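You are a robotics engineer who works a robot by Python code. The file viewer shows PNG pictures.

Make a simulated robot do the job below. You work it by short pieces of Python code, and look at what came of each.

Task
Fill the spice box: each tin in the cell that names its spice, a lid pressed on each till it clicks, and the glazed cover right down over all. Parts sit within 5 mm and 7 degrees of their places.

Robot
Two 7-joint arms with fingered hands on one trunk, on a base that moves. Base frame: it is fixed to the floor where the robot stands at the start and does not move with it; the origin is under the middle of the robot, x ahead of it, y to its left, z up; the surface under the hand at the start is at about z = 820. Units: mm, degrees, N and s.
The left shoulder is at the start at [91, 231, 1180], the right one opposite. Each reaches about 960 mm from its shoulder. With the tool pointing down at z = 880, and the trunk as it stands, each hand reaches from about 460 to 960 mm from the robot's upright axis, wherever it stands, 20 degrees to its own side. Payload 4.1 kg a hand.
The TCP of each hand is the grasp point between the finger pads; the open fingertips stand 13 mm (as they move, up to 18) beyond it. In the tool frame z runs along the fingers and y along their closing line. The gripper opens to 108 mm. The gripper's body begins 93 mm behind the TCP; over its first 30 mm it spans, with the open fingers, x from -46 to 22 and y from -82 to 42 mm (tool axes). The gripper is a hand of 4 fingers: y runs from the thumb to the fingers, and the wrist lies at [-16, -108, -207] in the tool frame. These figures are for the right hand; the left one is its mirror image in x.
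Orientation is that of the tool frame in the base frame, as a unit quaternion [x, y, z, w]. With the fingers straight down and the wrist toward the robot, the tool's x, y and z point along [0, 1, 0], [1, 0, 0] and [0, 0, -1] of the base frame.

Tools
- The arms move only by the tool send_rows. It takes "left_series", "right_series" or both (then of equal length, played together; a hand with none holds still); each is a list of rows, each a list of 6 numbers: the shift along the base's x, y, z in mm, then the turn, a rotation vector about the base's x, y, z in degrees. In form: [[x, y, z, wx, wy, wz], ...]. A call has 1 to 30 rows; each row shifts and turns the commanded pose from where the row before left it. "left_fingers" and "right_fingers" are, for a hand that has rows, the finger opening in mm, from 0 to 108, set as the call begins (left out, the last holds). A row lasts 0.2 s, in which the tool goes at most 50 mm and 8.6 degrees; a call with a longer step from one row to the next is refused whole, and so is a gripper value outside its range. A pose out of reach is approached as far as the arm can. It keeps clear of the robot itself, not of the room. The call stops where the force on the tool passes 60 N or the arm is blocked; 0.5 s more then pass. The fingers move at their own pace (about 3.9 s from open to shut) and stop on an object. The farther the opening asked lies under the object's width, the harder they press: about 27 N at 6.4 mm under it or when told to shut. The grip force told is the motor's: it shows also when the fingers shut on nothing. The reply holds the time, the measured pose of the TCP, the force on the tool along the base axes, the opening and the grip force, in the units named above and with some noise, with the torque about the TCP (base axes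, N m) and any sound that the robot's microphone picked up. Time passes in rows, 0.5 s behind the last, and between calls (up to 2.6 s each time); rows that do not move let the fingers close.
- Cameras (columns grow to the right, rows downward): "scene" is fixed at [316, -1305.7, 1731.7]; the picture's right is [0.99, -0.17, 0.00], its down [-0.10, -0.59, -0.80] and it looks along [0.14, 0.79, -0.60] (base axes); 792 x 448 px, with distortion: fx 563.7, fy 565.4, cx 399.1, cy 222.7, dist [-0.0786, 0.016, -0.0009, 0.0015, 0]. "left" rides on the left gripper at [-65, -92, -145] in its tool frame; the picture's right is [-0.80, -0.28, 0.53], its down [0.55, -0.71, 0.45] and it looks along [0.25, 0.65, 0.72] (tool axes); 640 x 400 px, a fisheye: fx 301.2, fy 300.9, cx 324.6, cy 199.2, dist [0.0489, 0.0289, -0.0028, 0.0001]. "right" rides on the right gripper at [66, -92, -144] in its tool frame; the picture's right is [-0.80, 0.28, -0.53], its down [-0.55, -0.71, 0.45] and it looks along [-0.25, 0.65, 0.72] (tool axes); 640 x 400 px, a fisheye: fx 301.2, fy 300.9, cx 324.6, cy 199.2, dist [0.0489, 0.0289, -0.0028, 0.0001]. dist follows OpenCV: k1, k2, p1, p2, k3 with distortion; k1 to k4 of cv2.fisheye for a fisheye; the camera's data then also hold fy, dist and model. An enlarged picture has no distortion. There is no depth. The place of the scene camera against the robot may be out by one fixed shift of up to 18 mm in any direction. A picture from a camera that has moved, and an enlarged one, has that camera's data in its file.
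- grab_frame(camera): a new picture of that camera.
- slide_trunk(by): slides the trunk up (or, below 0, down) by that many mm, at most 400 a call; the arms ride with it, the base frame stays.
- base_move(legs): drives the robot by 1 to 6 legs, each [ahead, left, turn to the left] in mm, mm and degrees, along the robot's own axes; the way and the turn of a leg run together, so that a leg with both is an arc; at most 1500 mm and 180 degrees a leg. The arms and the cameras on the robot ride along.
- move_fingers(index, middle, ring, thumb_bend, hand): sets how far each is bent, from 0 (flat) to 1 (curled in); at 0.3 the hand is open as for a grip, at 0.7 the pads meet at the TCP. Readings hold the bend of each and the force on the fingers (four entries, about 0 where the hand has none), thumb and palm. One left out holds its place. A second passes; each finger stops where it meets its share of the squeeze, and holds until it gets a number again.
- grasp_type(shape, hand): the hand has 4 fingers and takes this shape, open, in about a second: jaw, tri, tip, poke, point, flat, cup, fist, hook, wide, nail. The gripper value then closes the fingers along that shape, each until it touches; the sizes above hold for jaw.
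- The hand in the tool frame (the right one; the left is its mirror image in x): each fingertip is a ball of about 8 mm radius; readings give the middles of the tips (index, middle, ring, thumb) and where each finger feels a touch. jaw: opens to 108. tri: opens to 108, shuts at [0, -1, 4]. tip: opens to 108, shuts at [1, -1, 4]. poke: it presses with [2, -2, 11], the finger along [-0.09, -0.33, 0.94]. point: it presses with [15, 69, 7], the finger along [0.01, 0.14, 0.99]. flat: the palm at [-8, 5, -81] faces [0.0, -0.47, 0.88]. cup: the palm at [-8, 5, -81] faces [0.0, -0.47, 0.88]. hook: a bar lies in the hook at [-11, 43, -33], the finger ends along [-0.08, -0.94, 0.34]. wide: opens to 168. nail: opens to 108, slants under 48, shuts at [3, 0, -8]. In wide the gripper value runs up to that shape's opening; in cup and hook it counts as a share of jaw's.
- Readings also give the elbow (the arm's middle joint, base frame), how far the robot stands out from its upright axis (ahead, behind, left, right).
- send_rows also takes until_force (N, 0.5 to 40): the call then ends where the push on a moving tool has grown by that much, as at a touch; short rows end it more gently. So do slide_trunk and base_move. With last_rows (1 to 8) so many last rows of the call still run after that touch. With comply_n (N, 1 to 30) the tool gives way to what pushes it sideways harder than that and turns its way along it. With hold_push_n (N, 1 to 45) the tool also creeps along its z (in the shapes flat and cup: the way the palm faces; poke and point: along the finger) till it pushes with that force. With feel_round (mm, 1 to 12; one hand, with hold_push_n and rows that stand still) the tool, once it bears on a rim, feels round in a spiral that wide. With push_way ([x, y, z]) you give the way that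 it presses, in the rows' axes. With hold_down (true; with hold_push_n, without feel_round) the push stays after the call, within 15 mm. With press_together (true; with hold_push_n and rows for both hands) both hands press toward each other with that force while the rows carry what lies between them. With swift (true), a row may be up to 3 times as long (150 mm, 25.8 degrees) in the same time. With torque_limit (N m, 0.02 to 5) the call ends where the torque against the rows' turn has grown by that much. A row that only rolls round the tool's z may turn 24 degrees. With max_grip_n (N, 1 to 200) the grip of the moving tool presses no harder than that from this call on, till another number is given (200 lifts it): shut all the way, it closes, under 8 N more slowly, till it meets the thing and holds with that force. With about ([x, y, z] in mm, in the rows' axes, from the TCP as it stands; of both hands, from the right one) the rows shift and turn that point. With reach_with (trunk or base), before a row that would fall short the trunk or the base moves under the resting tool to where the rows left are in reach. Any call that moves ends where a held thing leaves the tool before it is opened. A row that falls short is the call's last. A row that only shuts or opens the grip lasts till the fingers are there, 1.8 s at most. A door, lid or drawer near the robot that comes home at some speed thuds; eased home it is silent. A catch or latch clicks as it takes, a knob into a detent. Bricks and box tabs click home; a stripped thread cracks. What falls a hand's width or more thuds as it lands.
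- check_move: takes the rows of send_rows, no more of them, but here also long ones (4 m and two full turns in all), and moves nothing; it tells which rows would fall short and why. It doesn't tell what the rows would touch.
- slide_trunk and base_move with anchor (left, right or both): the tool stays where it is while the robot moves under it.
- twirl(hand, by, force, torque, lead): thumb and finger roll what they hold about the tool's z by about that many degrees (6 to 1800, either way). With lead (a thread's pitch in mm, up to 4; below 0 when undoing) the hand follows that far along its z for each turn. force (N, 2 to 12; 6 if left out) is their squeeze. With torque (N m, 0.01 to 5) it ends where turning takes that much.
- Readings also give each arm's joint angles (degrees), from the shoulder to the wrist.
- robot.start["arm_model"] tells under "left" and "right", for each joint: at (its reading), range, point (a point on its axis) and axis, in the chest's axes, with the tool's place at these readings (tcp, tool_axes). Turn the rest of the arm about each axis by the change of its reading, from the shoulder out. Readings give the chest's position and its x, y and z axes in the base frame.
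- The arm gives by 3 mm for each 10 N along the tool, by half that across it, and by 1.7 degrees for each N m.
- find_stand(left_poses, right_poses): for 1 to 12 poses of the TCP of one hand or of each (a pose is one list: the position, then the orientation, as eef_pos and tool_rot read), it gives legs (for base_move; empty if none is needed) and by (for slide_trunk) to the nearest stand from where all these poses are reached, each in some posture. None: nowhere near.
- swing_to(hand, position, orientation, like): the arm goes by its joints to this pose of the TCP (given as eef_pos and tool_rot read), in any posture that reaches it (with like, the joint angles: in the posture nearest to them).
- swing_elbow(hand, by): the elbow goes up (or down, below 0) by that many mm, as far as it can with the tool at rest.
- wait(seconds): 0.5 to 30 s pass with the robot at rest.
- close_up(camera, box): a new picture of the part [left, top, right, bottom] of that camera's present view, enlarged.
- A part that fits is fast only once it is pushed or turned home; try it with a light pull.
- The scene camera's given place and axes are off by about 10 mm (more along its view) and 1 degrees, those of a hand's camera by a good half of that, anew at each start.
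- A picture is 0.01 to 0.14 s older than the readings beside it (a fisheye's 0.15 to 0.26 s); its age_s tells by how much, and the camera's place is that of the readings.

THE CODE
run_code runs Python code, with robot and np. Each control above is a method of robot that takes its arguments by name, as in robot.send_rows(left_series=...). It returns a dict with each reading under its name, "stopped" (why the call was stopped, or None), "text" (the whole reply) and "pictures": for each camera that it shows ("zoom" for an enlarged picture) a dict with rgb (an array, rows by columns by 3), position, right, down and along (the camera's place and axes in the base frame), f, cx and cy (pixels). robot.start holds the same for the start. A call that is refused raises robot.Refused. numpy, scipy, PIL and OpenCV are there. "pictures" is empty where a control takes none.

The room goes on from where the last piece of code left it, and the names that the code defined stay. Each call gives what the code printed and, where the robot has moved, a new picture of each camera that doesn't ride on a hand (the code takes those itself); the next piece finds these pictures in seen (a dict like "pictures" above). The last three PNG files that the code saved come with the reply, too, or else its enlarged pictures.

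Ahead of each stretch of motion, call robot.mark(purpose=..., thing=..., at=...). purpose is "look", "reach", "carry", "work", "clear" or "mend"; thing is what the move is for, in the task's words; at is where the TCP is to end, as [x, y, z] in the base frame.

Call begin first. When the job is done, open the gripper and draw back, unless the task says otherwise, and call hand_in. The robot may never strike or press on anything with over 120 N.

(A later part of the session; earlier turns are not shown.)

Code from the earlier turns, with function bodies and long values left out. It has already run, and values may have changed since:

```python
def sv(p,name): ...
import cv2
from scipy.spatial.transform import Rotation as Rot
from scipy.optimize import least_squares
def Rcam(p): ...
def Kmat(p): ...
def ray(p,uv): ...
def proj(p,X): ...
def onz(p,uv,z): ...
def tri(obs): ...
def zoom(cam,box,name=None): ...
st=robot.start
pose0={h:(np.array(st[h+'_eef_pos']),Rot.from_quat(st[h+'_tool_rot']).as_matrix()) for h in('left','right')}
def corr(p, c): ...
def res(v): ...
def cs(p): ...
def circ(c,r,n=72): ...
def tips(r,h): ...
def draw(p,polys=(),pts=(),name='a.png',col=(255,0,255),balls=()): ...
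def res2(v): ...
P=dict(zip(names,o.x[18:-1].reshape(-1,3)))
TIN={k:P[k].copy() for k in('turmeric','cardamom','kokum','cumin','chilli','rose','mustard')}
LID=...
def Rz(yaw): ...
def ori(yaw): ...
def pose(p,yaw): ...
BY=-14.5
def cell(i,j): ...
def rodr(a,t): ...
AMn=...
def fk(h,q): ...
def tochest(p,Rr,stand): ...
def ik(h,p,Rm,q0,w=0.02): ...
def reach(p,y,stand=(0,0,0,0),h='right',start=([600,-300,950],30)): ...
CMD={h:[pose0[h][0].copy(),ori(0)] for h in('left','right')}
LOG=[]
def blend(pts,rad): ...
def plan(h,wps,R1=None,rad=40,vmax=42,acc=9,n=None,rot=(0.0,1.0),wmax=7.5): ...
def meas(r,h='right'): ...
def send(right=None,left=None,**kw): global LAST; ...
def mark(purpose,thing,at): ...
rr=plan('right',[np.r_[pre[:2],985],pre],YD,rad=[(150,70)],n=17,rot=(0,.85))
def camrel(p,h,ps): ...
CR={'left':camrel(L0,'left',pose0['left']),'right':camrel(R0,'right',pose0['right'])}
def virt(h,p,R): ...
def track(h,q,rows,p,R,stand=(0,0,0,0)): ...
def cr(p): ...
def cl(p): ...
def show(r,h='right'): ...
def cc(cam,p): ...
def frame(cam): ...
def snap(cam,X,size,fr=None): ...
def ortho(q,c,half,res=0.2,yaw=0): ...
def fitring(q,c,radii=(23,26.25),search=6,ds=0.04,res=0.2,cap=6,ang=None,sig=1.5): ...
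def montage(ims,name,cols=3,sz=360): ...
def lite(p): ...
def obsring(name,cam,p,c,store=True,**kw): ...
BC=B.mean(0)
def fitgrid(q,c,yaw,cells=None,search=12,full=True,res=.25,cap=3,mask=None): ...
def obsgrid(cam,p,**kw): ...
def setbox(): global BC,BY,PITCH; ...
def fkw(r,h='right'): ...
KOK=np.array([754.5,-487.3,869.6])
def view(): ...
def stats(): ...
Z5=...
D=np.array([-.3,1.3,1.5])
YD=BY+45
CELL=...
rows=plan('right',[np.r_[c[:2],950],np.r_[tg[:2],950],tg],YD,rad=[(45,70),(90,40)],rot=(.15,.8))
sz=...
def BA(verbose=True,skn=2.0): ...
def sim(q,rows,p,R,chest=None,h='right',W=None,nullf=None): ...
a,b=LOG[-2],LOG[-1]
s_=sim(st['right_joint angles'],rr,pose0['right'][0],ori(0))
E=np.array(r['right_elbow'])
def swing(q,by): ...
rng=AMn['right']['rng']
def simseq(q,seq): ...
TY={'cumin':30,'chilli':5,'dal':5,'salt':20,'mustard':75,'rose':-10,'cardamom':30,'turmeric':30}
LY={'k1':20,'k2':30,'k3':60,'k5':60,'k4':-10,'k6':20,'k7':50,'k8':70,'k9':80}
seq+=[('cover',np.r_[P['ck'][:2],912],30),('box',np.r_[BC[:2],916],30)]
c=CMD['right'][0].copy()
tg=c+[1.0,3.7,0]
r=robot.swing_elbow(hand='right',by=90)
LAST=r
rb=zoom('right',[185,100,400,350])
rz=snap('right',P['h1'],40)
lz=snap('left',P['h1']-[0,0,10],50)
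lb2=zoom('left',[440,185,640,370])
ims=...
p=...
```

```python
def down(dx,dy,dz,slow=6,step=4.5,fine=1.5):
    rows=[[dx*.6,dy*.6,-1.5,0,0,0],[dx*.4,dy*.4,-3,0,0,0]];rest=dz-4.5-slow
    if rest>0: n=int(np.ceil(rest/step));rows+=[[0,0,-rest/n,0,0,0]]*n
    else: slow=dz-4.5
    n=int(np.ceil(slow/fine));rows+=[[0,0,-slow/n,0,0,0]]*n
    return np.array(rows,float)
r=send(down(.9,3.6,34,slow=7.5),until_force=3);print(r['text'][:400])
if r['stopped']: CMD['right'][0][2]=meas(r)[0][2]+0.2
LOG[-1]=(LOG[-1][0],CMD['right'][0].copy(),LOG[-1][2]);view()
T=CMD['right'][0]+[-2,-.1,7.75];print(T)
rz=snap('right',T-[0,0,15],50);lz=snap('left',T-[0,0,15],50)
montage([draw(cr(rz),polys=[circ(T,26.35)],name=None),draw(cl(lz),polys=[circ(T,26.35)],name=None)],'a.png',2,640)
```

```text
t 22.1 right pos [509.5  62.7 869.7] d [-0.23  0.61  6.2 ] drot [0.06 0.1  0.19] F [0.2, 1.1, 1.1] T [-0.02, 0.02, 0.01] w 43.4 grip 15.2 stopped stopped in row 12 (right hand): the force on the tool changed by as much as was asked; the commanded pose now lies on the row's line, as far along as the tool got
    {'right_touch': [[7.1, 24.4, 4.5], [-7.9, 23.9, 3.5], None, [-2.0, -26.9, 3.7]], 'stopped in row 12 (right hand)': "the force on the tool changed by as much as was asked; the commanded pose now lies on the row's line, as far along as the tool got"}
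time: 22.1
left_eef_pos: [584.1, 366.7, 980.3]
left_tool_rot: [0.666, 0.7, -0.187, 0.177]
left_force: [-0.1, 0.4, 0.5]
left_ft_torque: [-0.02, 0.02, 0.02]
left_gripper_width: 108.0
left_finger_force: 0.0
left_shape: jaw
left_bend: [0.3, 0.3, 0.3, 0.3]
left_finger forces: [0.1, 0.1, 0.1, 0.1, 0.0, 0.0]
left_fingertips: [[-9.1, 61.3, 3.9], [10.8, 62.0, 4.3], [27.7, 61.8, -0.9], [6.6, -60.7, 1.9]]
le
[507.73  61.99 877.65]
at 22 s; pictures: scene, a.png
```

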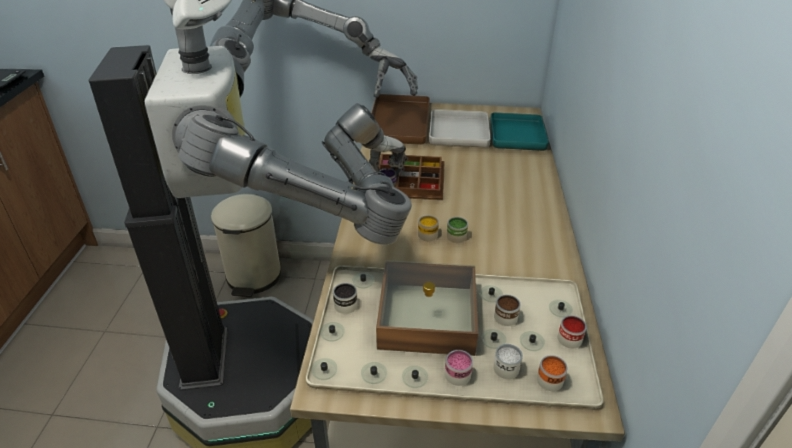

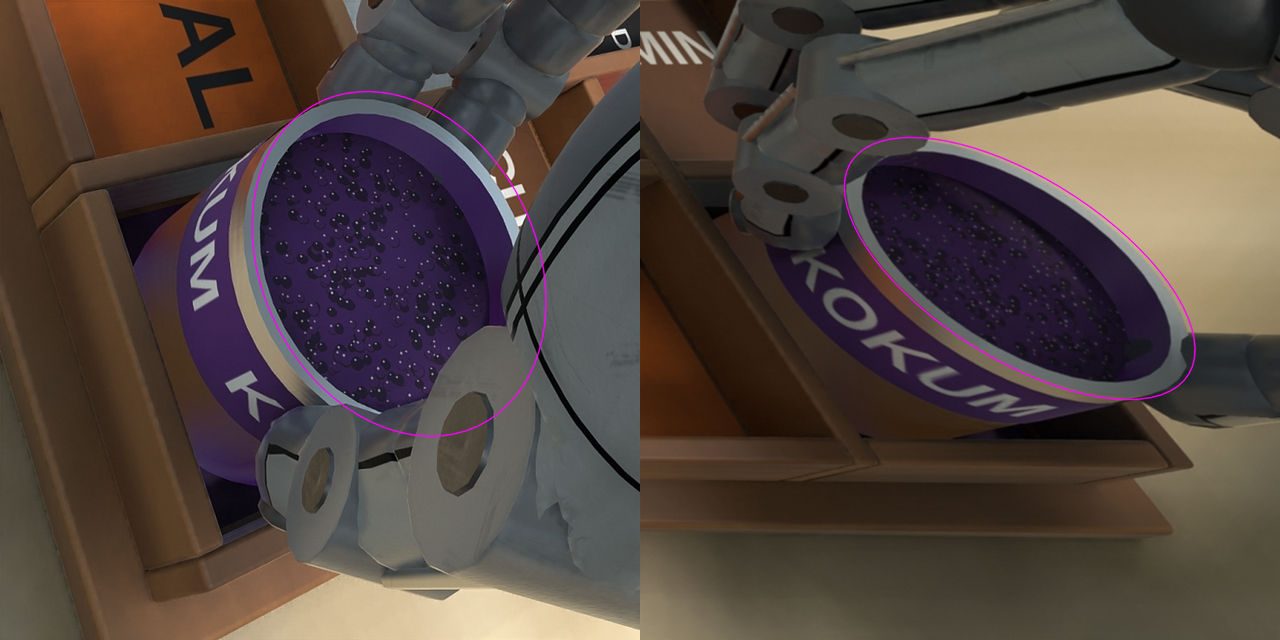

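```python
ONTRAY={k:TIN[k].copy() for k in TIN if k!='kokum'};INBOX={'kokum':np.r_[cell(0,0),875.5]}
for k in LID: LID[k]=P.get(k,LID[k]+[0,-1,1.9]).copy()
LIDS=dict(LID)
CC=np.mean([P[k] for k in('c1','c2','c3','c4')],0);CY=-14.0
def handsph(w):
    h=w/2+8
    S=[(-3,-h,3,8.5),(-3,-h-6,6,5),(-4,-(h*.65+19),-15,13),(-6,-(h*.2+36),-55,16),(-8,-43,-85,22)]
    for x in(9.5,-10): S+=[(x,h-1,4,8.5),(x,h+13,-6,11),(x,h+32,-24,13),(x,55,-70,16)]
    return np.array(S+[(-28,0,-55,14),(-28,25,-38,14),(-10,-20,-115,45),(66,-92,-150,35)],float)
def dcyl(X,c,r):
    a=np.linalg.norm(X[:,:2]-c[:2],axis=1)-r;b=X[:,2]-c[2];return np.hypot(np.maximum(a,0),np.maximum(b,0))+np.minimum(np.maximum(a,b),0)
def dbox(X,c,yaw,h):
    L=Rz(-yaw).apply(X-c);d=np.c_[np.abs(L[:,:2])-h,L[:,2]];return np.linalg.norm(np.maximum(d,0),axis=1)+np.minimum(d.max(1),0)
def clear(rows,w,held=None,skip=(),start=None,top=4):
    p,R=start or CMD['right'];S=handsph(w)
    if held: S=np.r_[S,np.c_[circ([0,-1.7,held[0]],held[1],16),np.zeros(16)]]
    X=[]
    for x in rows:
        for k in range(4): p=p+x[:3]/4;R=Rot.from_rotvec(x[3:]/4,degrees=True)*R;X.append(p+R.apply(S[:,:3]))
    rad=np.tile(S[:,3],len(X));X=np.concatenate(X)
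    d={'cover':dbox(X,CC,CY,102),'coverknob':dcyl(X,CC+[0,0,25],13),'box':dbox(X,BC,BY,93)}
    for k,v in {**ONTRAY,**INBOX}.items(): d[k]=dcyl(X,v,26.4)
    for k,v in LIDS.items(): d[k]=dcyl(X,v,7)
    out=sorted((round(float((v-rad).min()),1),k) for k,v in d.items() if k not in skip)[:top]
    return out
def precheck(rows,w,held=None,skip=(),need=3):
    c=clear(rows,w,held,skip);s_=sim(LAST['right_joint angles'],rows,*CMD['right']);mg=np.minimum(s_[:,:7]-rng[:,0],rng[:,1]-s_[:,:7]).min(0)
    t=robot.check_move(right_series=np.array(rows).tolist())['text'].split('\n')[0]
    print(len(rows),'rows;',t,'; clear',c,'; elbow z %d; margin %d j%d'%(s_[:,9].min(),mg.min(),mg.argmin()+1),np.round(s_[-1,:7]))
    assert t.startswith('every') and c[0][0]>=need and s_[:,9].min()>1015,'precheck'
def arc(p,yaw,z=945,via=(),rad=((35,70),(70,35)),rot=(.12,.85),**kw):
    c=CMD['right'][0]
    return plan('right',[np.r_[c[:2],z]]+[np.r_[v,z] for v in via]+[np.r_[p[:2],z],p],yaw,rad=[rad[0]]+[200]*len(via)+[rad[1]],rot=rot,**kw)
def show(r,h='right'):
    p,R=meas(r,h)
    print('t',r['time'],'pos',p,'d',p-CMD[h][0],'F',r[h+'_force'],'w',r[h+'_gripper_width'],'grip',r[h+'_finger_force'],'stopped',r['stopped'])
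    ex={k:v for k,v in r.items() if k not in st and 'joints allow' not in k and not k.startswith(('left','stopped'))}
    if ex: print('   ',ex)
def to_tin(n,yaw,via=()):
    tg=np.r_[TIN[n][:2]-ori(yaw).apply([0,-1.0,0])[:2],892]-D
    rows=arc(tg,yaw,via=via,z=935)
    precheck(np.r_[rows,[[0,0,-26.5,0,0,0]]],68,skip=(n,list(INBOX)[-1]))
    mark('clear',list(INBOX)[-1]+' tin',CMD['right'][0])
    send(np.zeros((1,6)),right_fingers=68)
    mark('reach',n+' tin',np.r_[tg[:2],865])
    r=send(rows);assert not r['stopped'];view()
    p=snap('right',TIN[n],40);X,s_,sco,im=fitring(cr(p),TIN[n]);print('hover',n,X-TIN[n],s_,sco)
    assert sco>.4 and np.linalg.norm(X-TIN[n])<4,'tin moved?'
    obsring(n,'right',p,TIN[n])
    dx,dy=(X-TIN[n])[:2]*.5
    r=send(plan('right',[CMD['right'][0]+[dx,dy,-26.5]],acc=5));view()
    X,s_,sco,im2=fitring(cr(snap('right',TIN[n],40)),TIN[n]);print('down',X-TIN[n],s_,sco)
    montage([im,im2],'a.png')
    assert sco>.35 and np.linalg.norm(X-TIN[n])<4 and not r['stopped'],'tin moved?'
    r=send(np.zeros((1,6)),right_fingers=0,max_grip_n=15);ONTRAY.pop(n)
    X,s_,sco,im3=fitring(cr(snap('right',TIN[n],40)),TIN[n]);print('held',X-TIN[n],s_,sco)
    montage([im,im2,im3,ortho(cl(zoom('left',[440,175,640,380])),np.r_[BC[:2],875],115,.3,BY)],'a.png',4,400)
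to_tin('cumin',YD)
```

```text
22 rows; every row is in reach ; clear [(9.5, 'box'), (24.0, 'k5'), (29.2, 'cover'), (48.3, 'k3')] ; elbow z 1036; margin 10 j4 [ 51.  77. -58.  85.  99. -44. -17.]
t 23.6 pos [509.5  62.6 869.3] d [-0.23  0.51 -0.6 ] F [0.0, 0.4, -0.1] w 68.3 grip 0.1 stopped None
    {'right_mean force': [0.34, -0.07, 0.36]}
t 28.8 pos [ 687.5 -488.5  889.6] d [-1.2   1.51 -0.9 ] F [-1.0, -0.1, 0.0] w 68.3 grip 0.0 stopped None
hover cumin [-0.08  0.59  0.  ] 1.0246026315144563 1.1039516197133448
cumin right [ 687.46 -488.62  870.61] d [-0.08  0.59] scale 1.025 score 1.10
t 30.2 pos [ 687.5 -488.1  863.4] d [-1.16  1.61 -0.6 ] F [0.1, 0.0, 0.0] w 68.3 grip 0.0 stopped None
down [0.21 0.41 0.  ] 1.0147106943748523 0.8502541373340956
t 32.1 pos [ 687.5 -488.   863.4] d [-1.16  1.71 -0.6 ] F [0.2, -0.7, 0.1] w 44.3 grip 14.5 stopped None
    {'right_mean force': [0.01, 0.03, -0.02], 'right_touch': [[7.5, 24.1, 4.2], [-7.3, 24.1, 4.1], None, [-3.2, -25.9, 1.5]]}
held [1.7  1.26 0.  ] 1.0030528937369343 0.751787207542785
at 32 s; pictures: scene, a.png
```

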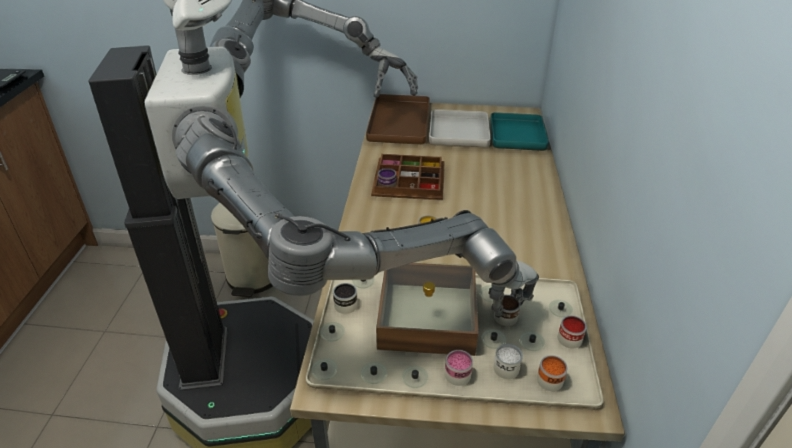

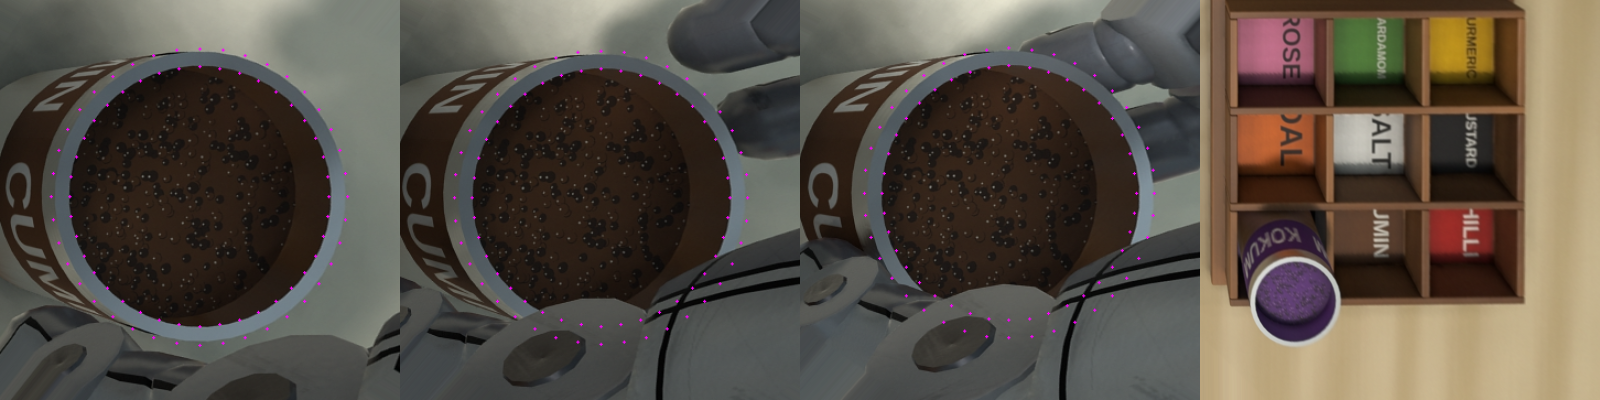

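```python
SC=1.006;RAD=(23*SC,26.25*SC)
def ringobs(name,cam,c,fr,minscore=.45,size=38,**kw):
    p=snap(cam,c,size,fr)
    if p is None: return [],np.zeros((50,50,3),np.uint8)
    q=cc(cam,p);kw.setdefault('radii',RAD);X,s_,sco,im=fitring(q,c,**kw)
    cv2.putText(im,'%s %s %.2f'%(name,cam,sco),(4,18),0,.6,(255,255,0) if sco>=minscore else (255,0,0),2)
    if sco<minscore: return [],im
    d=X-q['position'];L=np.linalg.norm(d)
    return [(name,cam,q['position'],d/L,L/s_)],im
def gridobs(cam,cells,fr):
    G=np.array([[*cell(i,j),BC[2]] for i,j in cells]);uv=proj(cc(cam,fr),np.concatenate([circ(g,45,8) for g in G]));H,W=fr['rgb'].shape[:2]
    q=cc(cam,zoom(cam,[*np.maximum(uv.min(0),0),*np.minimum(uv.max(0),[W,H])]))
    F,im=fitgrid(q,BC,BY,cells=cells,search=3.5,full=False);out=[]
    for i,j in cells:
        d=F(i,j)-q['position'];out.append(('g%d%d'%(i,j),cam,q['position'],d/np.linalg.norm(d),None))
    return out,im
def solve(ob,free,verbose=True):
    pri={'g%d%d'%(i,j):(np.r_[cell(i,j),BC[2]],.1) for i in range(3) for j in range(3)}
    pri.update({k:(v,np.array([.3,.4,.15])) for k,v in INBOX.items()});pri.update(free)
    nm=list(dict.fromkeys([o[0] for o in ob]+list(free)));X0=np.array([pri[n][0] for n in nm]);S=np.array([np.ones(3)*pri[n][1] for n in nm])
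    ci=np.array([['scene','left','right'].index(o[1]) for o in ob]);ni=[nm.index(o[0]) for o in ob]
    O=np.array([o[2] for o in ob]);d0=np.array([o[3] for o in ob]);L0_=np.array([o[4] or 0 for o in ob])
    SV=np.array([[.1]*3+[.003]*3,[.9]*3+[.12]*3,[.9]*3+[.12]*3])
    def f(v,full=False):
        V=v[:18].reshape(3,6);X=X0+v[18:].reshape(-1,3);d=Rot.from_rotvec(V[ci,3:],degrees=True).apply(d0)
        Dv=X[ni]-O-V[ci,:3];L=np.linalg.norm(Dv,axis=1);e=Dv-d*(Dv*d).sum(1)[:,None];ed=np.where(L0_>0,L/np.maximum(L0_,1)-1,0)
        if full:return e,ed
        return np.r_[e.ravel()/.3,ed/.007,(V/SV).ravel(),v[18:]/S.ravel()]
    o=least_squares(f,np.zeros(18+3*len(nm)),loss='soft_l1',f_scale=2);e,ed=f(o.x,True);sd=np.sqrt(np.diag(np.linalg.pinv(o.jac.T@o.jac)))[18:].reshape(-1,3)
    X=dict(zip(nm,X0+o.x[18:].reshape(-1,3)))
    if verbose: print('solve cost %.1f'%o.cost,'views',o.x[6:12],o.x[12:18],'big',[(a[0],a[1],round(float(x),1)) for a,x in zip(ob,np.linalg.norm(e,axis=1)) if x>.6],{k:sd[nm.index(k)] for k in free if k=='held'})
    return X
ZR=875.5
def survey(name='b.png'):
    ob=[];ims=[];empty=[c for n,c in CELL.items() if n not in INBOX]
    for cam in('scene','left'):
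        fr=frame(cam)
        for n,c in INBOX.items(): o_,im=ringobs(n,cam,c,fr,search=5,ds=.02);ob+=o_;ims.append(im)
    o_,im=gridobs('left',empty if len(empty)>2 else [(0,2),(1,2),(2,2),(0,1),(0,0)],fr);ob+=o_;ims.append(im)
    X=solve(ob,{n:(np.r_[c[:2],ZR],np.array([2,2,1.])) for n,c in INBOX.items()})
    for n in INBOX: print('  ',n,X[n],'in cell',Rz(-BY).apply(X[n]-[*cell(*CELL[n]),0])[:2]);INBOX[n]=X[n]
    montage(ims,name,7,200)
HOFF=np.array([0,0,7.0]) # rim centre minus commanded TCP, learnt at the box
def inhand(c):
    p=snap('right',c,40);q=cr(p);X,s_,sco,im=fitring(q,c,radii=RAD);d=Rcam(q).T@(X-q['position']);d=CR['right'][1]@d
    return d/d[2]*140.5
def carry_tin(n,via=(),z=950):
    global HELD,IH
    survey()
    IH=inhand(TIN[n]);off=HOFF+ori(YD).apply(IH-IH0);print('in hand',IH-IH0,'off',off)
    tg=np.r_[cell(*CELL[n])-off[:2],897]
    rows=arc(tg,YD,z=z,via=via,rad=((42,70),(70,28)),rot=(.15,.8))
    precheck(rows,50,held=(39,26.5))
    mark('carry',n+' tin',np.r_[tg[:2],869])
    r=send(rows);assert not r['stopped']
    HELD=measure_tin(n,CMD['right'][0]+off)
def measure_tin(n,T):
    i0,j0=CELL[n];ob=[];ims=[];empty=[c for k,c in CELL.items() if k not in INBOX and k!=n]
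    for cam in('right','left'):
        fr=view() if cam=='right' else frame(cam)
        o_,im=ringobs('held',cam,T,fr,minscore=.3);ob+=o_;ims.append(im)
        for k,c in INBOX.items():
            i,j=CELL[k]
            if (cam=='right' and i<i0) or (cam=='left' and i!=i0): o_,im=ringobs(k,cam,c,fr,minscore=.55,search=4,ds=.03);ob+=o_;ims.append(im)
        cs_=[c for c in empty if cam=='left' or c[1]>j0]
        if len(cs_)<2: cs_+=[(i0,j0)]
        o_,im=gridobs(cam,cs_,fr);ob+=o_;ims.append(im)
    X=solve(ob,{'held':(T,np.array([4,4,1.5]))});montage(ims,'a.png',5,320)
    H=X['held'];print('held',H,'to go',cell(i0,j0)-H[:2],'off',H-CMD['right'][0])
    montage([draw(cc(cam,snap(cam,H-[0,0,30],48)),polys=[circ(H,26.4),circ(H-[0,0,44],26.4)],name=None) for cam in('right','left')],'c.png',2,560)
    return H
q=cr(Z5);X=fitring(q,KOK,radii=RAD)[0];d=CR['right'][1]@Rcam(q).T@(X-q['position']);IH0=d/d[2]*140.5;print(IH0)
HOFF=np.array([-2,-.1,7.5])
carry_tin('cumin',z=960)
```

```text
[-68.9   92.38 140.5 ]
grid [-0.11  2.74 -0.37  0.12  0.    0.    0.    0.  ] score 1.69647101901433
solve cost 2.1 views [-0.41 -0.97  0.68 -0.1   0.02 -0.08] [-0. -0.  0. -0.  0.  0.] big [] {}
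   kokum [507.91  61.76 875.76] in cell [-0.06 -0.25]
in hand [-0.31  3.25  0.  ] off [0.96 1.28 7.5 ]
21 rows; every row is in reach ; clear [(6.0, 'kokum'), (8.7, 'box'), (27.4, 'cover'), (31.0, 'k5')] ; elbow z 1066; margin 16 j4 [ 68.  36. -73. 122.  40. -78.  70.]
t 37.6 pos [564.9  46.  895.7] d [-0.76  0.55 -1.3 ] F [0.2, -1.0, -0.7] w 43.1 grip 14.7 stopped None
    {'right_touch': [[8.3, 23.2, 3.9], [-8.2, 24.1, 4.0], None, [-3.0, -26.1, 1.9]]}
grid [ 1.37 -1.29  0.35  0.1   0.    0.    0.    0.  ] score 1.5555531089359682
grid [-0.25 -0.11  0.13 -0.    0.    0.    0.    0.  ] score 1.5484738745792013
solve cost 7.3 views [ 0.27 -0.26 -0.26  0.01 -0.    0.02] [-0.63  1.29  0.16  0.04  0.09  0.02] big [] {'held': array([0.33, 0.37, 0.42])}
held [563.89  46.73 904.11] to go [ 2.74 -0.01] off [-1.78  1.28  7.11]
at 38 s; pictures: scene, b.png, a.png, c.png
```

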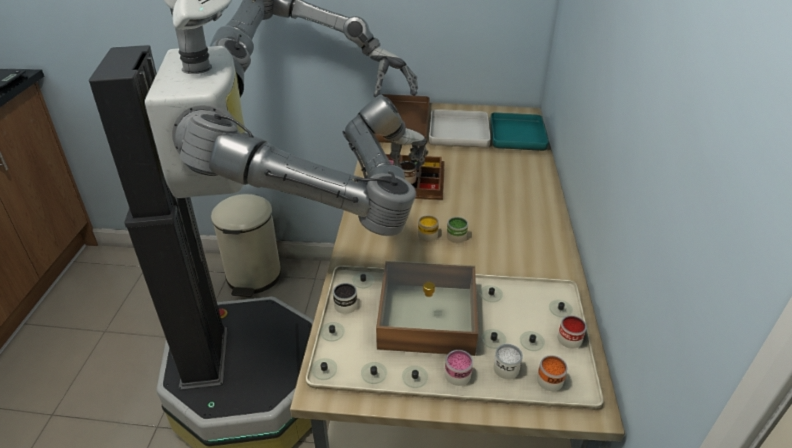

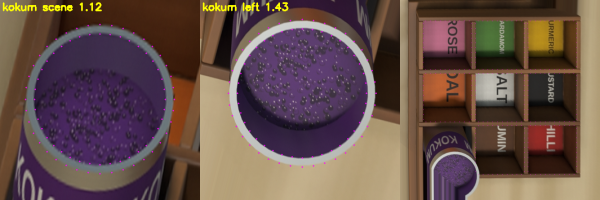

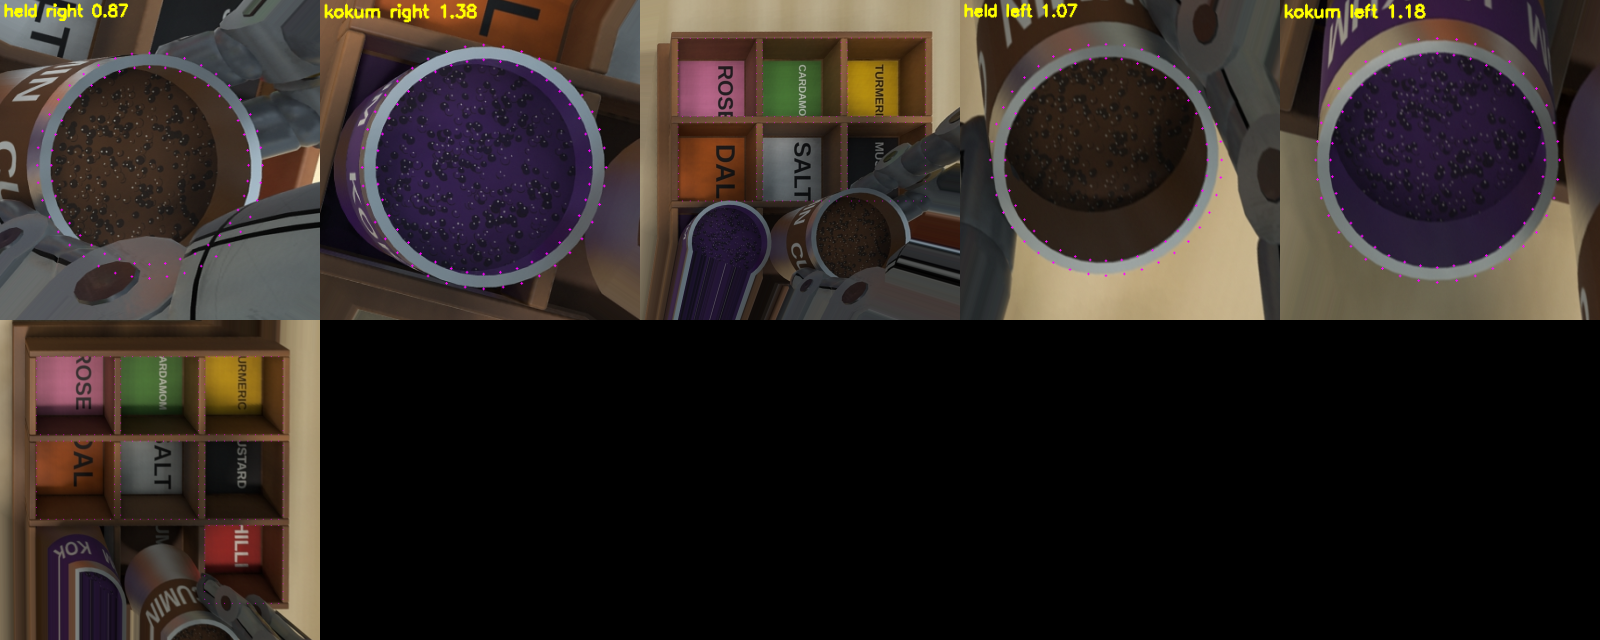

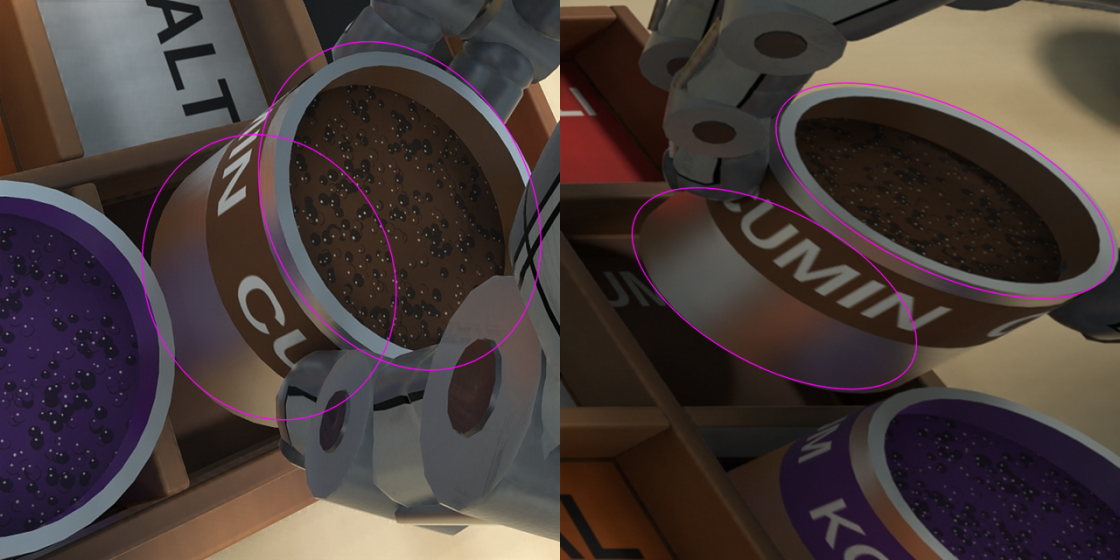

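```python
ZR=875.7
def place_tin(n):
    dx,dy=cell(*CELL[n])-HELD[:2];dz=HELD[2]-ZR;z0=CMD['right'][0][2];d0=meas(LAST)[0][2]-z0
    assert np.hypot(dx,dy)<6
    r=send(down(dx,dy,dz+4,slow=7.5),until_force=3)
    if r['stopped']: CMD['right'][0][2]=meas(r)[0][2]-d0
    went=z0+d0-meas(r)[0][2];print('went',went,'expected',dz)
    assert abs(went-dz)<3.5,'not on the floor'
    INBOX[n]=np.r_[cell(*CELL[n]),ZR]
print(inhand(HELD)-IH0)
def carry_tin(n,via=(),z=950):
    global HELD,IH
    survey()
    print('in hand',inhand(TIN[n])-IH0);off=HOFF
    tg=np.r_[cell(*CELL[n])-off[:2],897]
    rows=arc(tg,YD,z=z,via=via,rad=((42,70),(70,28)),rot=(.15,.8))
    precheck(rows,50,held=(39,26.5))
    mark('carry',n+' tin',np.r_[tg[:2],869])
    r=send(rows);assert not r['stopped']
    HELD=measure_tin(n,CMD['right'][0]+off);print('in hand',inhand(HELD)-IH0)
HOFF=np.array([-1.9,.6,7.3]);D=np.array([-.8,1.3,.5])
place_tin('cumin')
to_tin('chilli',5)
carry_tin('chilli')
```

```text
[-0.61  2.79  0.  ]
t 40.5 pos [565.6  47.4 867.4] d [-2.81  1.96  2.81] F [0.1, -0.1, 1.0] w 43.4 grip 14.7 stopped stopped in row 12 (right hand): the force on the tool changed by as much as was asked; the commanded pose now lies on the row's line, as far along as the tool got
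    {'right_touch': [[8.3, 23.4, 3.7], [-7.9, 24.0, 4.2], None, [-3.0, -25.5, 1.9]]}
went 28.300000000000068 expected 28.407188702729627
24 rows; every row is in reach ; clear [(8.3, 'box'), (11.2, 'kokum'), (32.1, 'k2'), (46.8, 'cover')] ; elbow z 1052; margin 20 j4 [ 63.  56. -58.  41.  91. -49. -12.]
t 42.0 pos [565.5  47.4 867.2] d [-2.91  1.96 -1.5 ] F [-0.3, 0.3, 0.1] w 68.3 grip 0.0 stopped None
    {'right_mean force': [-0.04, 0.12, 0.15]}
t 47.9 pos [ 802.6 -572.8  889.5] d [-2.28  0.99 -2.  ] F [-0.3, -0.3, 1.0] w 69.1 grip 0.0 stopped None
hover chilli [0.22 0.72 0.  ] 1.024104991631673 1.1679489760034074
chilli right [ 803.31 -571.86  870.6 ] d [0.22 0.72] scale 1.024 score 1.17
t 49.2 pos [ 804.9 -571.   864.7] d [-0.09  2.43 -0.3 ] F [-0.5, -0.3, 0.1] w 69.1 grip 0.1 stopped None
down [-0.87  1.88  0.  ] 0.9934452954042555 0.9121026627771925
t 50.9 pos [ 804.8 -571.2  865. ] d [-0.19  2.23  0.  ] F [0.9, -0.2, 0.2] w 44.2 grip 14.7 stopped None
    {'right_mean force': [-0.12, -0.05, 0.12], 'right_touch': [[8.8, 23.3, 3.5], [-8.0, 24.1, 4.1], None, [-1.8, -25.8, 2.8]]}
held [1.06 1.13 0.  ] 1.0113556865918494 0.8024686884203791
grid [ 2.03 -0.1   0.35  0.    0.    0.    0.    0.  ] score 1.6887052775486255
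solve cost 2.5 views [-0.95 -0.07 -0.38  0.02  0.12 -0.04] [-0.  0. -0.  0.  0. -0.] big [] {}
   kokum [507.84  61.65 875.84] in cell [-0.11 -0.37]
   cumin [565.86  46.39 875.64] in cell [-0.66 -0.52]
in hand [0.07 2.28 0.  ]
23 rows; every row is in reach ; clear [(8.7, 'box'), (9.1, 'cumin'), (40.4, 'k2'), (44.1, 'cardamom')] ; elbow z 1077; margin 28 j4 [ 69.  36. -72. 112.  43. -71.  63.]
t 56.8 pos [625.9  33.1 894.7] d [-1.22  2.23 -2.3 ] F [0.2, -0.5, -0.5] w 43.6 grip 14.7 stopped None
    {'right_touch': [[7.7, 22.7, 4.2], [-8.2, 23.5, 3.3], None, [-1.5, -27.1, 3.6]]}
grid [1.05 1.16 0.56 0.12 0.   0.   0.   0.  ] score 1.6650678027605457
grid [-0.24 -1.64  0.34  0.11  0.    0.    0.    0.  ] score 1.632751627783059
solve cost 7.0 views [ 0.57  0.47 -0.45  0.07 -0.04  0.02] [-0.8  -0.57 -0.13 -0.08  0.1  -0.01] big [] {'held': array([0.35, 0.37, 0.43])}
held [625.35  32.73 902.38] to go [-0.13 -1.26] off [-1.77  1.86  5.38]
in hand [0.   1.31 0.  ]
at 57 s; pictures: scene, b.png, a.png, c.png
```

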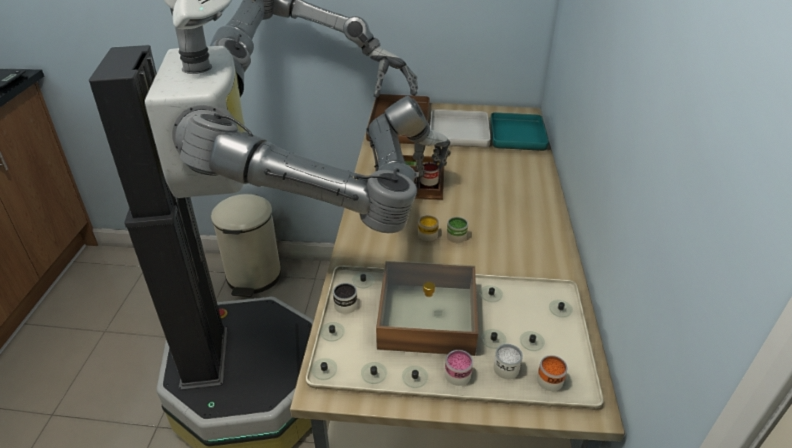

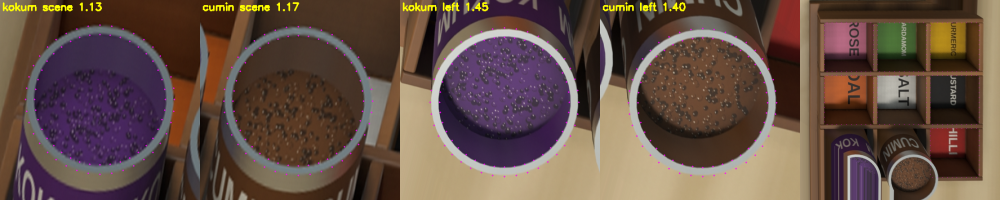

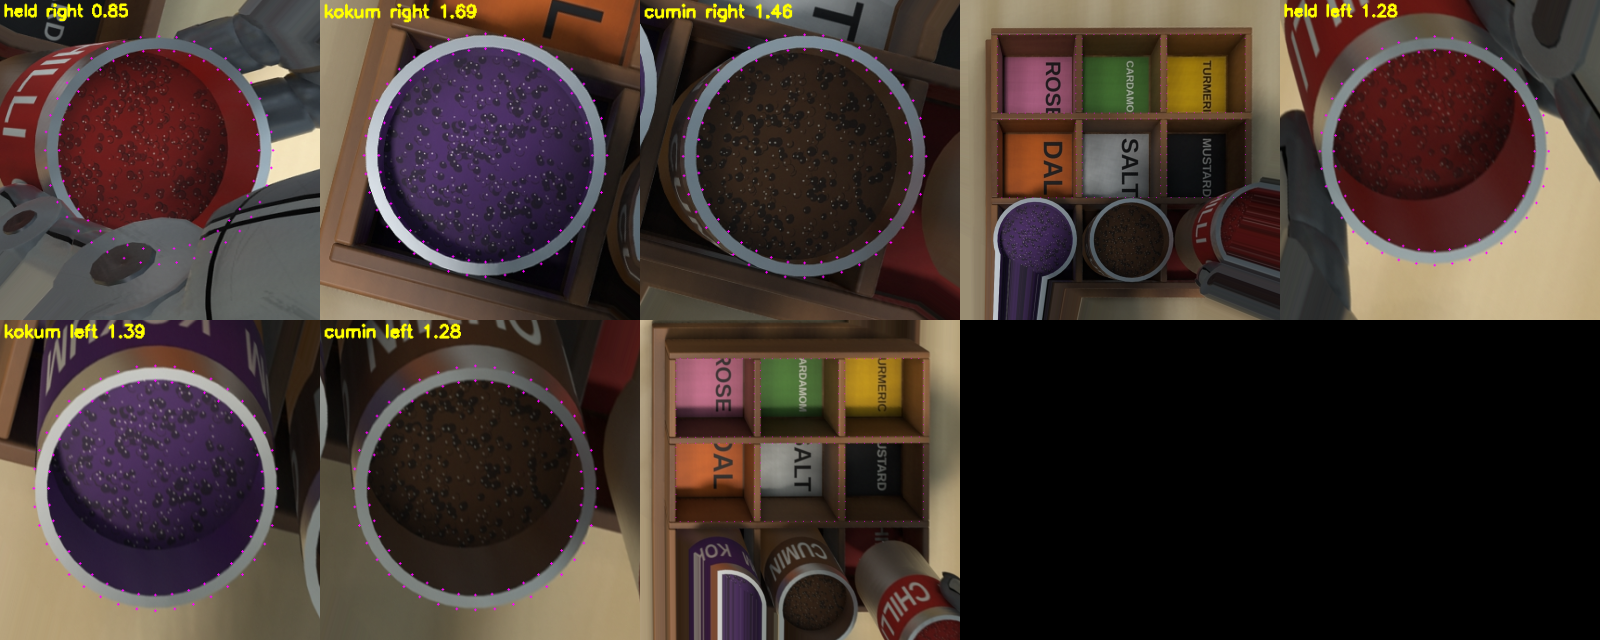

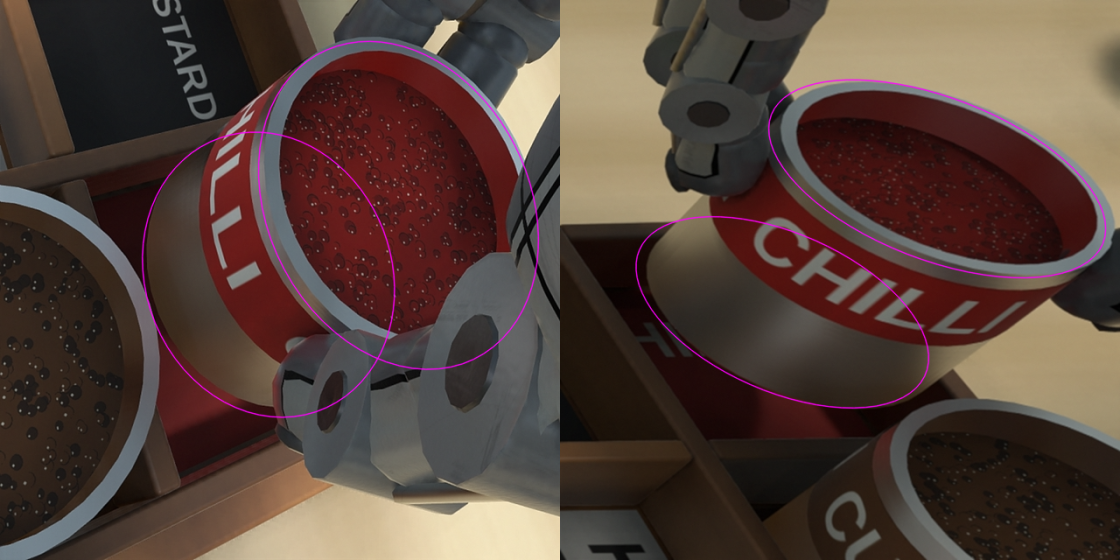

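```python
def updD():
    D[2]=np.mean([meas(l[0])[0][2]-l[1][2] for l in LOG[-6:] if not l[0]['stopped']])+1.5;print('D',D)
place_tin('chilli');updD();HOFF=np.array([-1.9,1.0,6.8])
to_tin('dal',5)
carry_tin('dal',via=[(720,-380)],z=955)
```

```text
t 59.8 pos [625.4  31.8 869.1] d [-1.6   2.19  2.78] F [-0.3, -0.3, -0.2] w 43.3 grip 15.0 stopped stopped in row 12 (right hand): the force on the tool changed by as much as was asked; the commanded pose now lies on the row's line, as far along as the tool got
    {'right_touch': [[9.2, 23.4, 3.1], [-8.8, 24.2, 4.1], None, [-2.5, -27.0, 3.8]]}
went 25.600000000000023 expected 26.68163587602305
D [-0.8   1.3   0.28]
25 rows; every row is in reach ; clear [(11.0, 'box'), (13.0, 'cumin'), (23.5, 'salt'), (29.9, 'cover')] ; elbow z 1064; margin 25 j4 [ 55.  69. -55.  48. 100. -48. -20.]
t 61.3 pos [625.4  31.8 868.9] d [-1.6   2.19 -2.5 ] F [-0.3, -0.2, -0.4] w 67.5 grip 0.1 stopped None
    {'right_mean force': [0.08, -0.18, 0.3]}
t 67.3 pos [ 719.9 -666.5  889. ] d [-2.22  2.28 -2.72] F [-1.0, 0.4, -0.7] w 67.9 grip 0.1 stopped None
hover dal [0.62 1.49 0.  ] 1.0150903437155172 1.0125975079480838
dal right [ 720.94 -666.08  870.59] d [0.62 1.49] scale 1.015 score 1.01
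t 68.7 pos [ 721.3 -665.7  861.8] d [-1.13  2.34 -3.42] F [-0.4, 0.7, -0.2] w 67.9 grip 0.2 stopped None
down [0.75 0.06 0.  ] 1.0136855560921643 0.7547610674131532
t 70.4 pos [ 721.3 -665.8  861.7] d [-1.13  2.24 -3.52] F [0.2, -0.6, 0.8] w 43.8 grip 15.1 stopped None
    {'right_mean force': [-0.05, -0.17, 0.16], 'right_touch': [[9.1, 24.4, 3.8], [-9.4, 23.0, 4.7], None, [-3.2, -26.2, 3.4]]}
held [1.02 0.05 0.  ] 1.0145465748395595 0.6977859774153752
grid [-1.44  1.91 -0.18  0.12  0.    0.    0.    0.  ] score 1.6936949318107457
solve cost 4.2 views [ 0.41 -0.62  0.56 -0.13 -0.03  0.03] [-0.  0. -0.  0.  0. -0.] big [] {}
   kokum [507.84  61.59 875.85] in cell [-0.09 -0.43]
   cumin [565.85  46.28 875.68] in cell [-0.65 -0.63]
   chilli [624.26  31.18 875.47] in cell [-0.86 -0.52]
in hand [-0.66  3.31  0.  ]
27 rows; every row is in reach ; clear [(6.4, 'kokum'), (8.7, 'box'), (26.2, 'salt'), (30.9, 'cumin')] ; elbow z 1071; margin 17 j4 [ 72.  25. -77. 120.  38. -83.  79.]
t 77.1 pos [524.5 121.3 893.1] d [-0.69  1.72 -3.9 ] F [1.6, -0.1, 0.0] w 43.1 grip 15.2 stopped None
    {'right_touch': [[9.4, 23.1, 3.8], [-8.1, 22.2, 4.2], None, [-1.9, -26.6, 2.5]]}
grid [ 0.24 -0.72  0.52  0.27  0.    0.    0.    0.  ] score 0.9957752748530574
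grid [-1.45  1.43 -0.07 -0.02  0.    0.    0.    0.  ] score 1.6314190511226478
solve cost 9.9 views [ 0.47 -0.64  0.44 -0.09 -0.01  0.08] [ 0.37  0.32 -0.07  0.03  0.03 -0.01] big [] {'held': array([0.32, 0.36, 0.44])}
held [522.52 121.73 902.61] to go [ 0.78 -1.16] off [-2.68  2.16  5.61]
in hand [-0.61  2.74  0.  ]
at 77 s; pictures: scene, b.png, a.png, c.png
```

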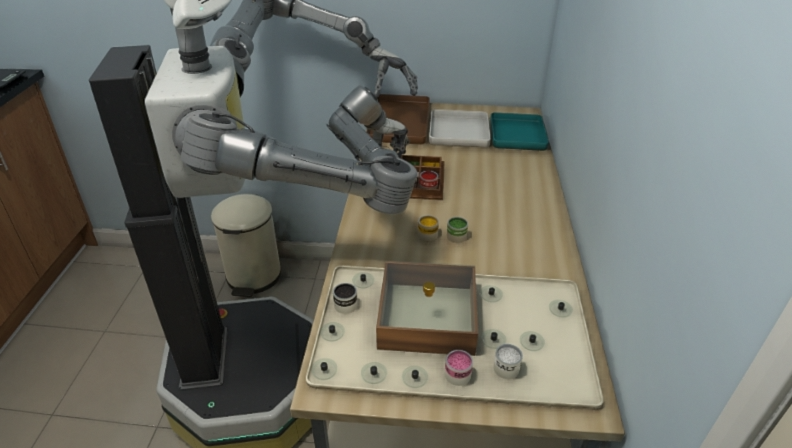

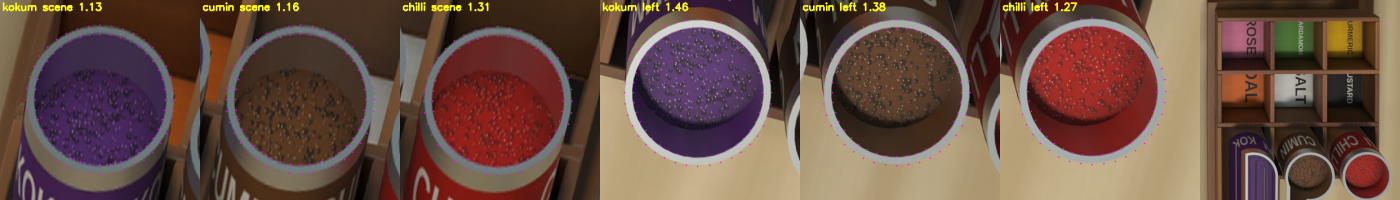

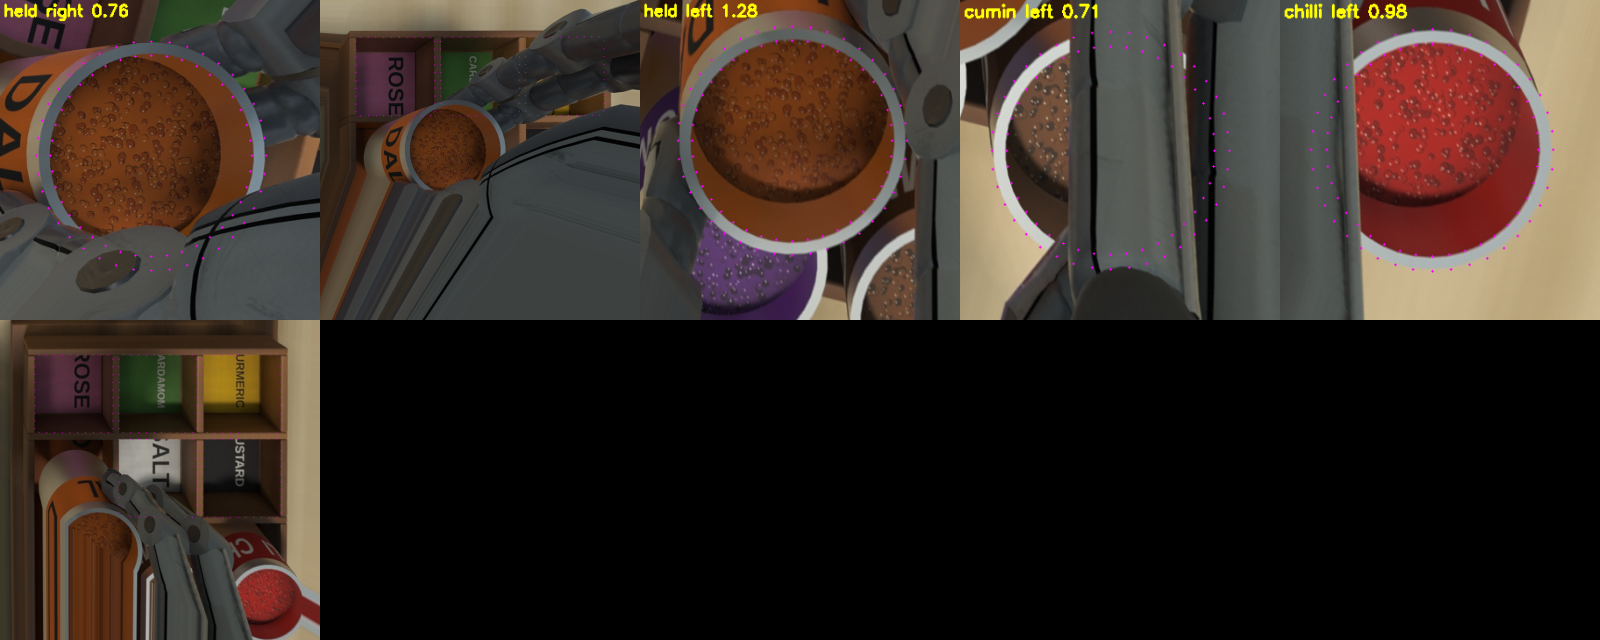

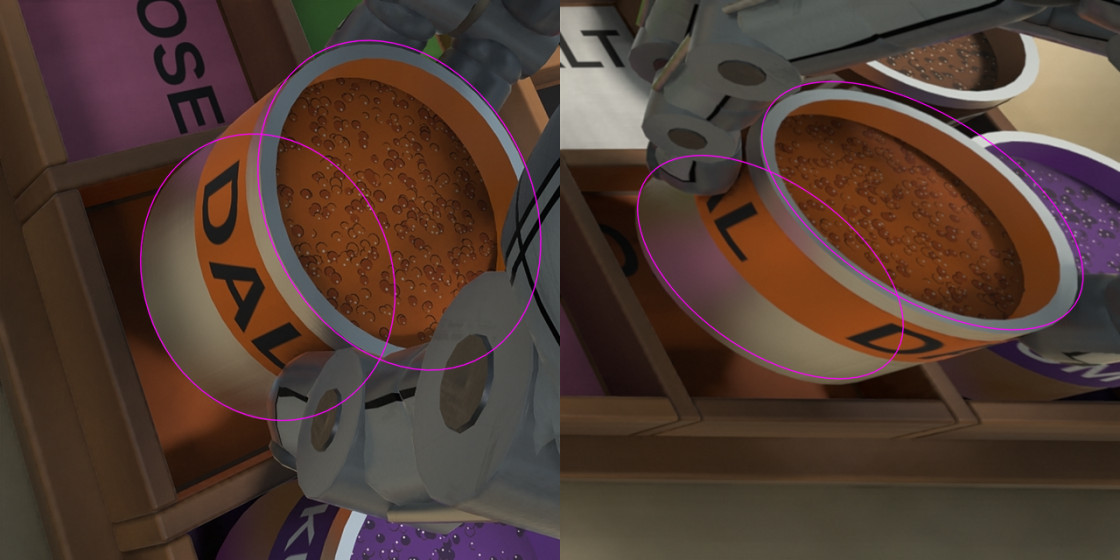

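```python
def place_tin(n):
    dx,dy=cell(*CELL[n])+[.4,.2]-HELD[:2];dz=HELD[2]-ZR;zm=meas(LAST)[0][2]
    assert np.hypot(dx,dy)<6
    r=send(down(dx,dy,dz+4,slow=7.5),until_force=3)
    CMD['right'][0][2]=meas(r)[0][2]-0.7
    went=zm-meas(r)[0][2];print('went',went,'expected',dz)
    assert abs(went-dz)<3.5,'not on the floor'
    INBOX[n]=np.r_[cell(*CELL[n]),ZR]
place_tin('dal');D=np.array([-1.2,1.6,.8]);HOFF=np.array([-2.1,1.4,7.5])
to_tin('salt',20,via=[(700,-400)])
carry_tin('salt',via=[(700,-400)],z=955)
```

```text
t 80.0 pos [525.9 120.8 865.5] d [-0.47  2.18 -0.59] F [0.3, -0.7, -0.5] w 43.0 grip 15.5 stopped stopped in row 12 (right hand): the force on the tool changed by as much as was asked; the commanded pose now lies on the row's line, as far along as the tool got
    {'right_touch': [[8.9, 23.2, 3.0], [-8.3, 23.3, 4.1], None, [-1.9, -26.9, 2.8]]}
went 27.600000000000023 expected 26.90839513651713
26 rows; every row is in reach ; clear [(-2.1, 'kokum'), (4.4, 'box'), (26.1, 'rose'), (29.9, 'cover')] ; elbow z 1052; margin 16 j4 [ 48.  83. -58.  74. 111. -43. -28.]
Traceback (most recent call last):
  File "code37", line 11, in <module>
    to_tin('salt',20,via=[(700,-400)])
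    ~~~~~~^^^^^^^^^^^^^^^^^^^^^^^^^^^^
  File "code33", line 43, in to_tin
    precheck(np.r_[rows,[[0,0,-26.5,0,0,0]]],68,skip=(n,list(INBOX)[-1]))
    ~~~~~~~~^^^^^^^^^^^^^^^^^^^^^^^^^^^^^^^^^^^^^^^^^^^^^^^^^^^^^^^^^^^^^
  File "code33", line 31, in precheck
    assert t.startswith('every') and c[0][0]>=need and s_[:,9].min()>1015,'precheck'
           ^^^^^^^^^^^^^^^^^^^^^^^^^^^^^^^^^^^^^^^^^^^^^^^^^^^^^^^^^^^^^^
AssertionError: precheck
at 80 s; pictures: scene
```

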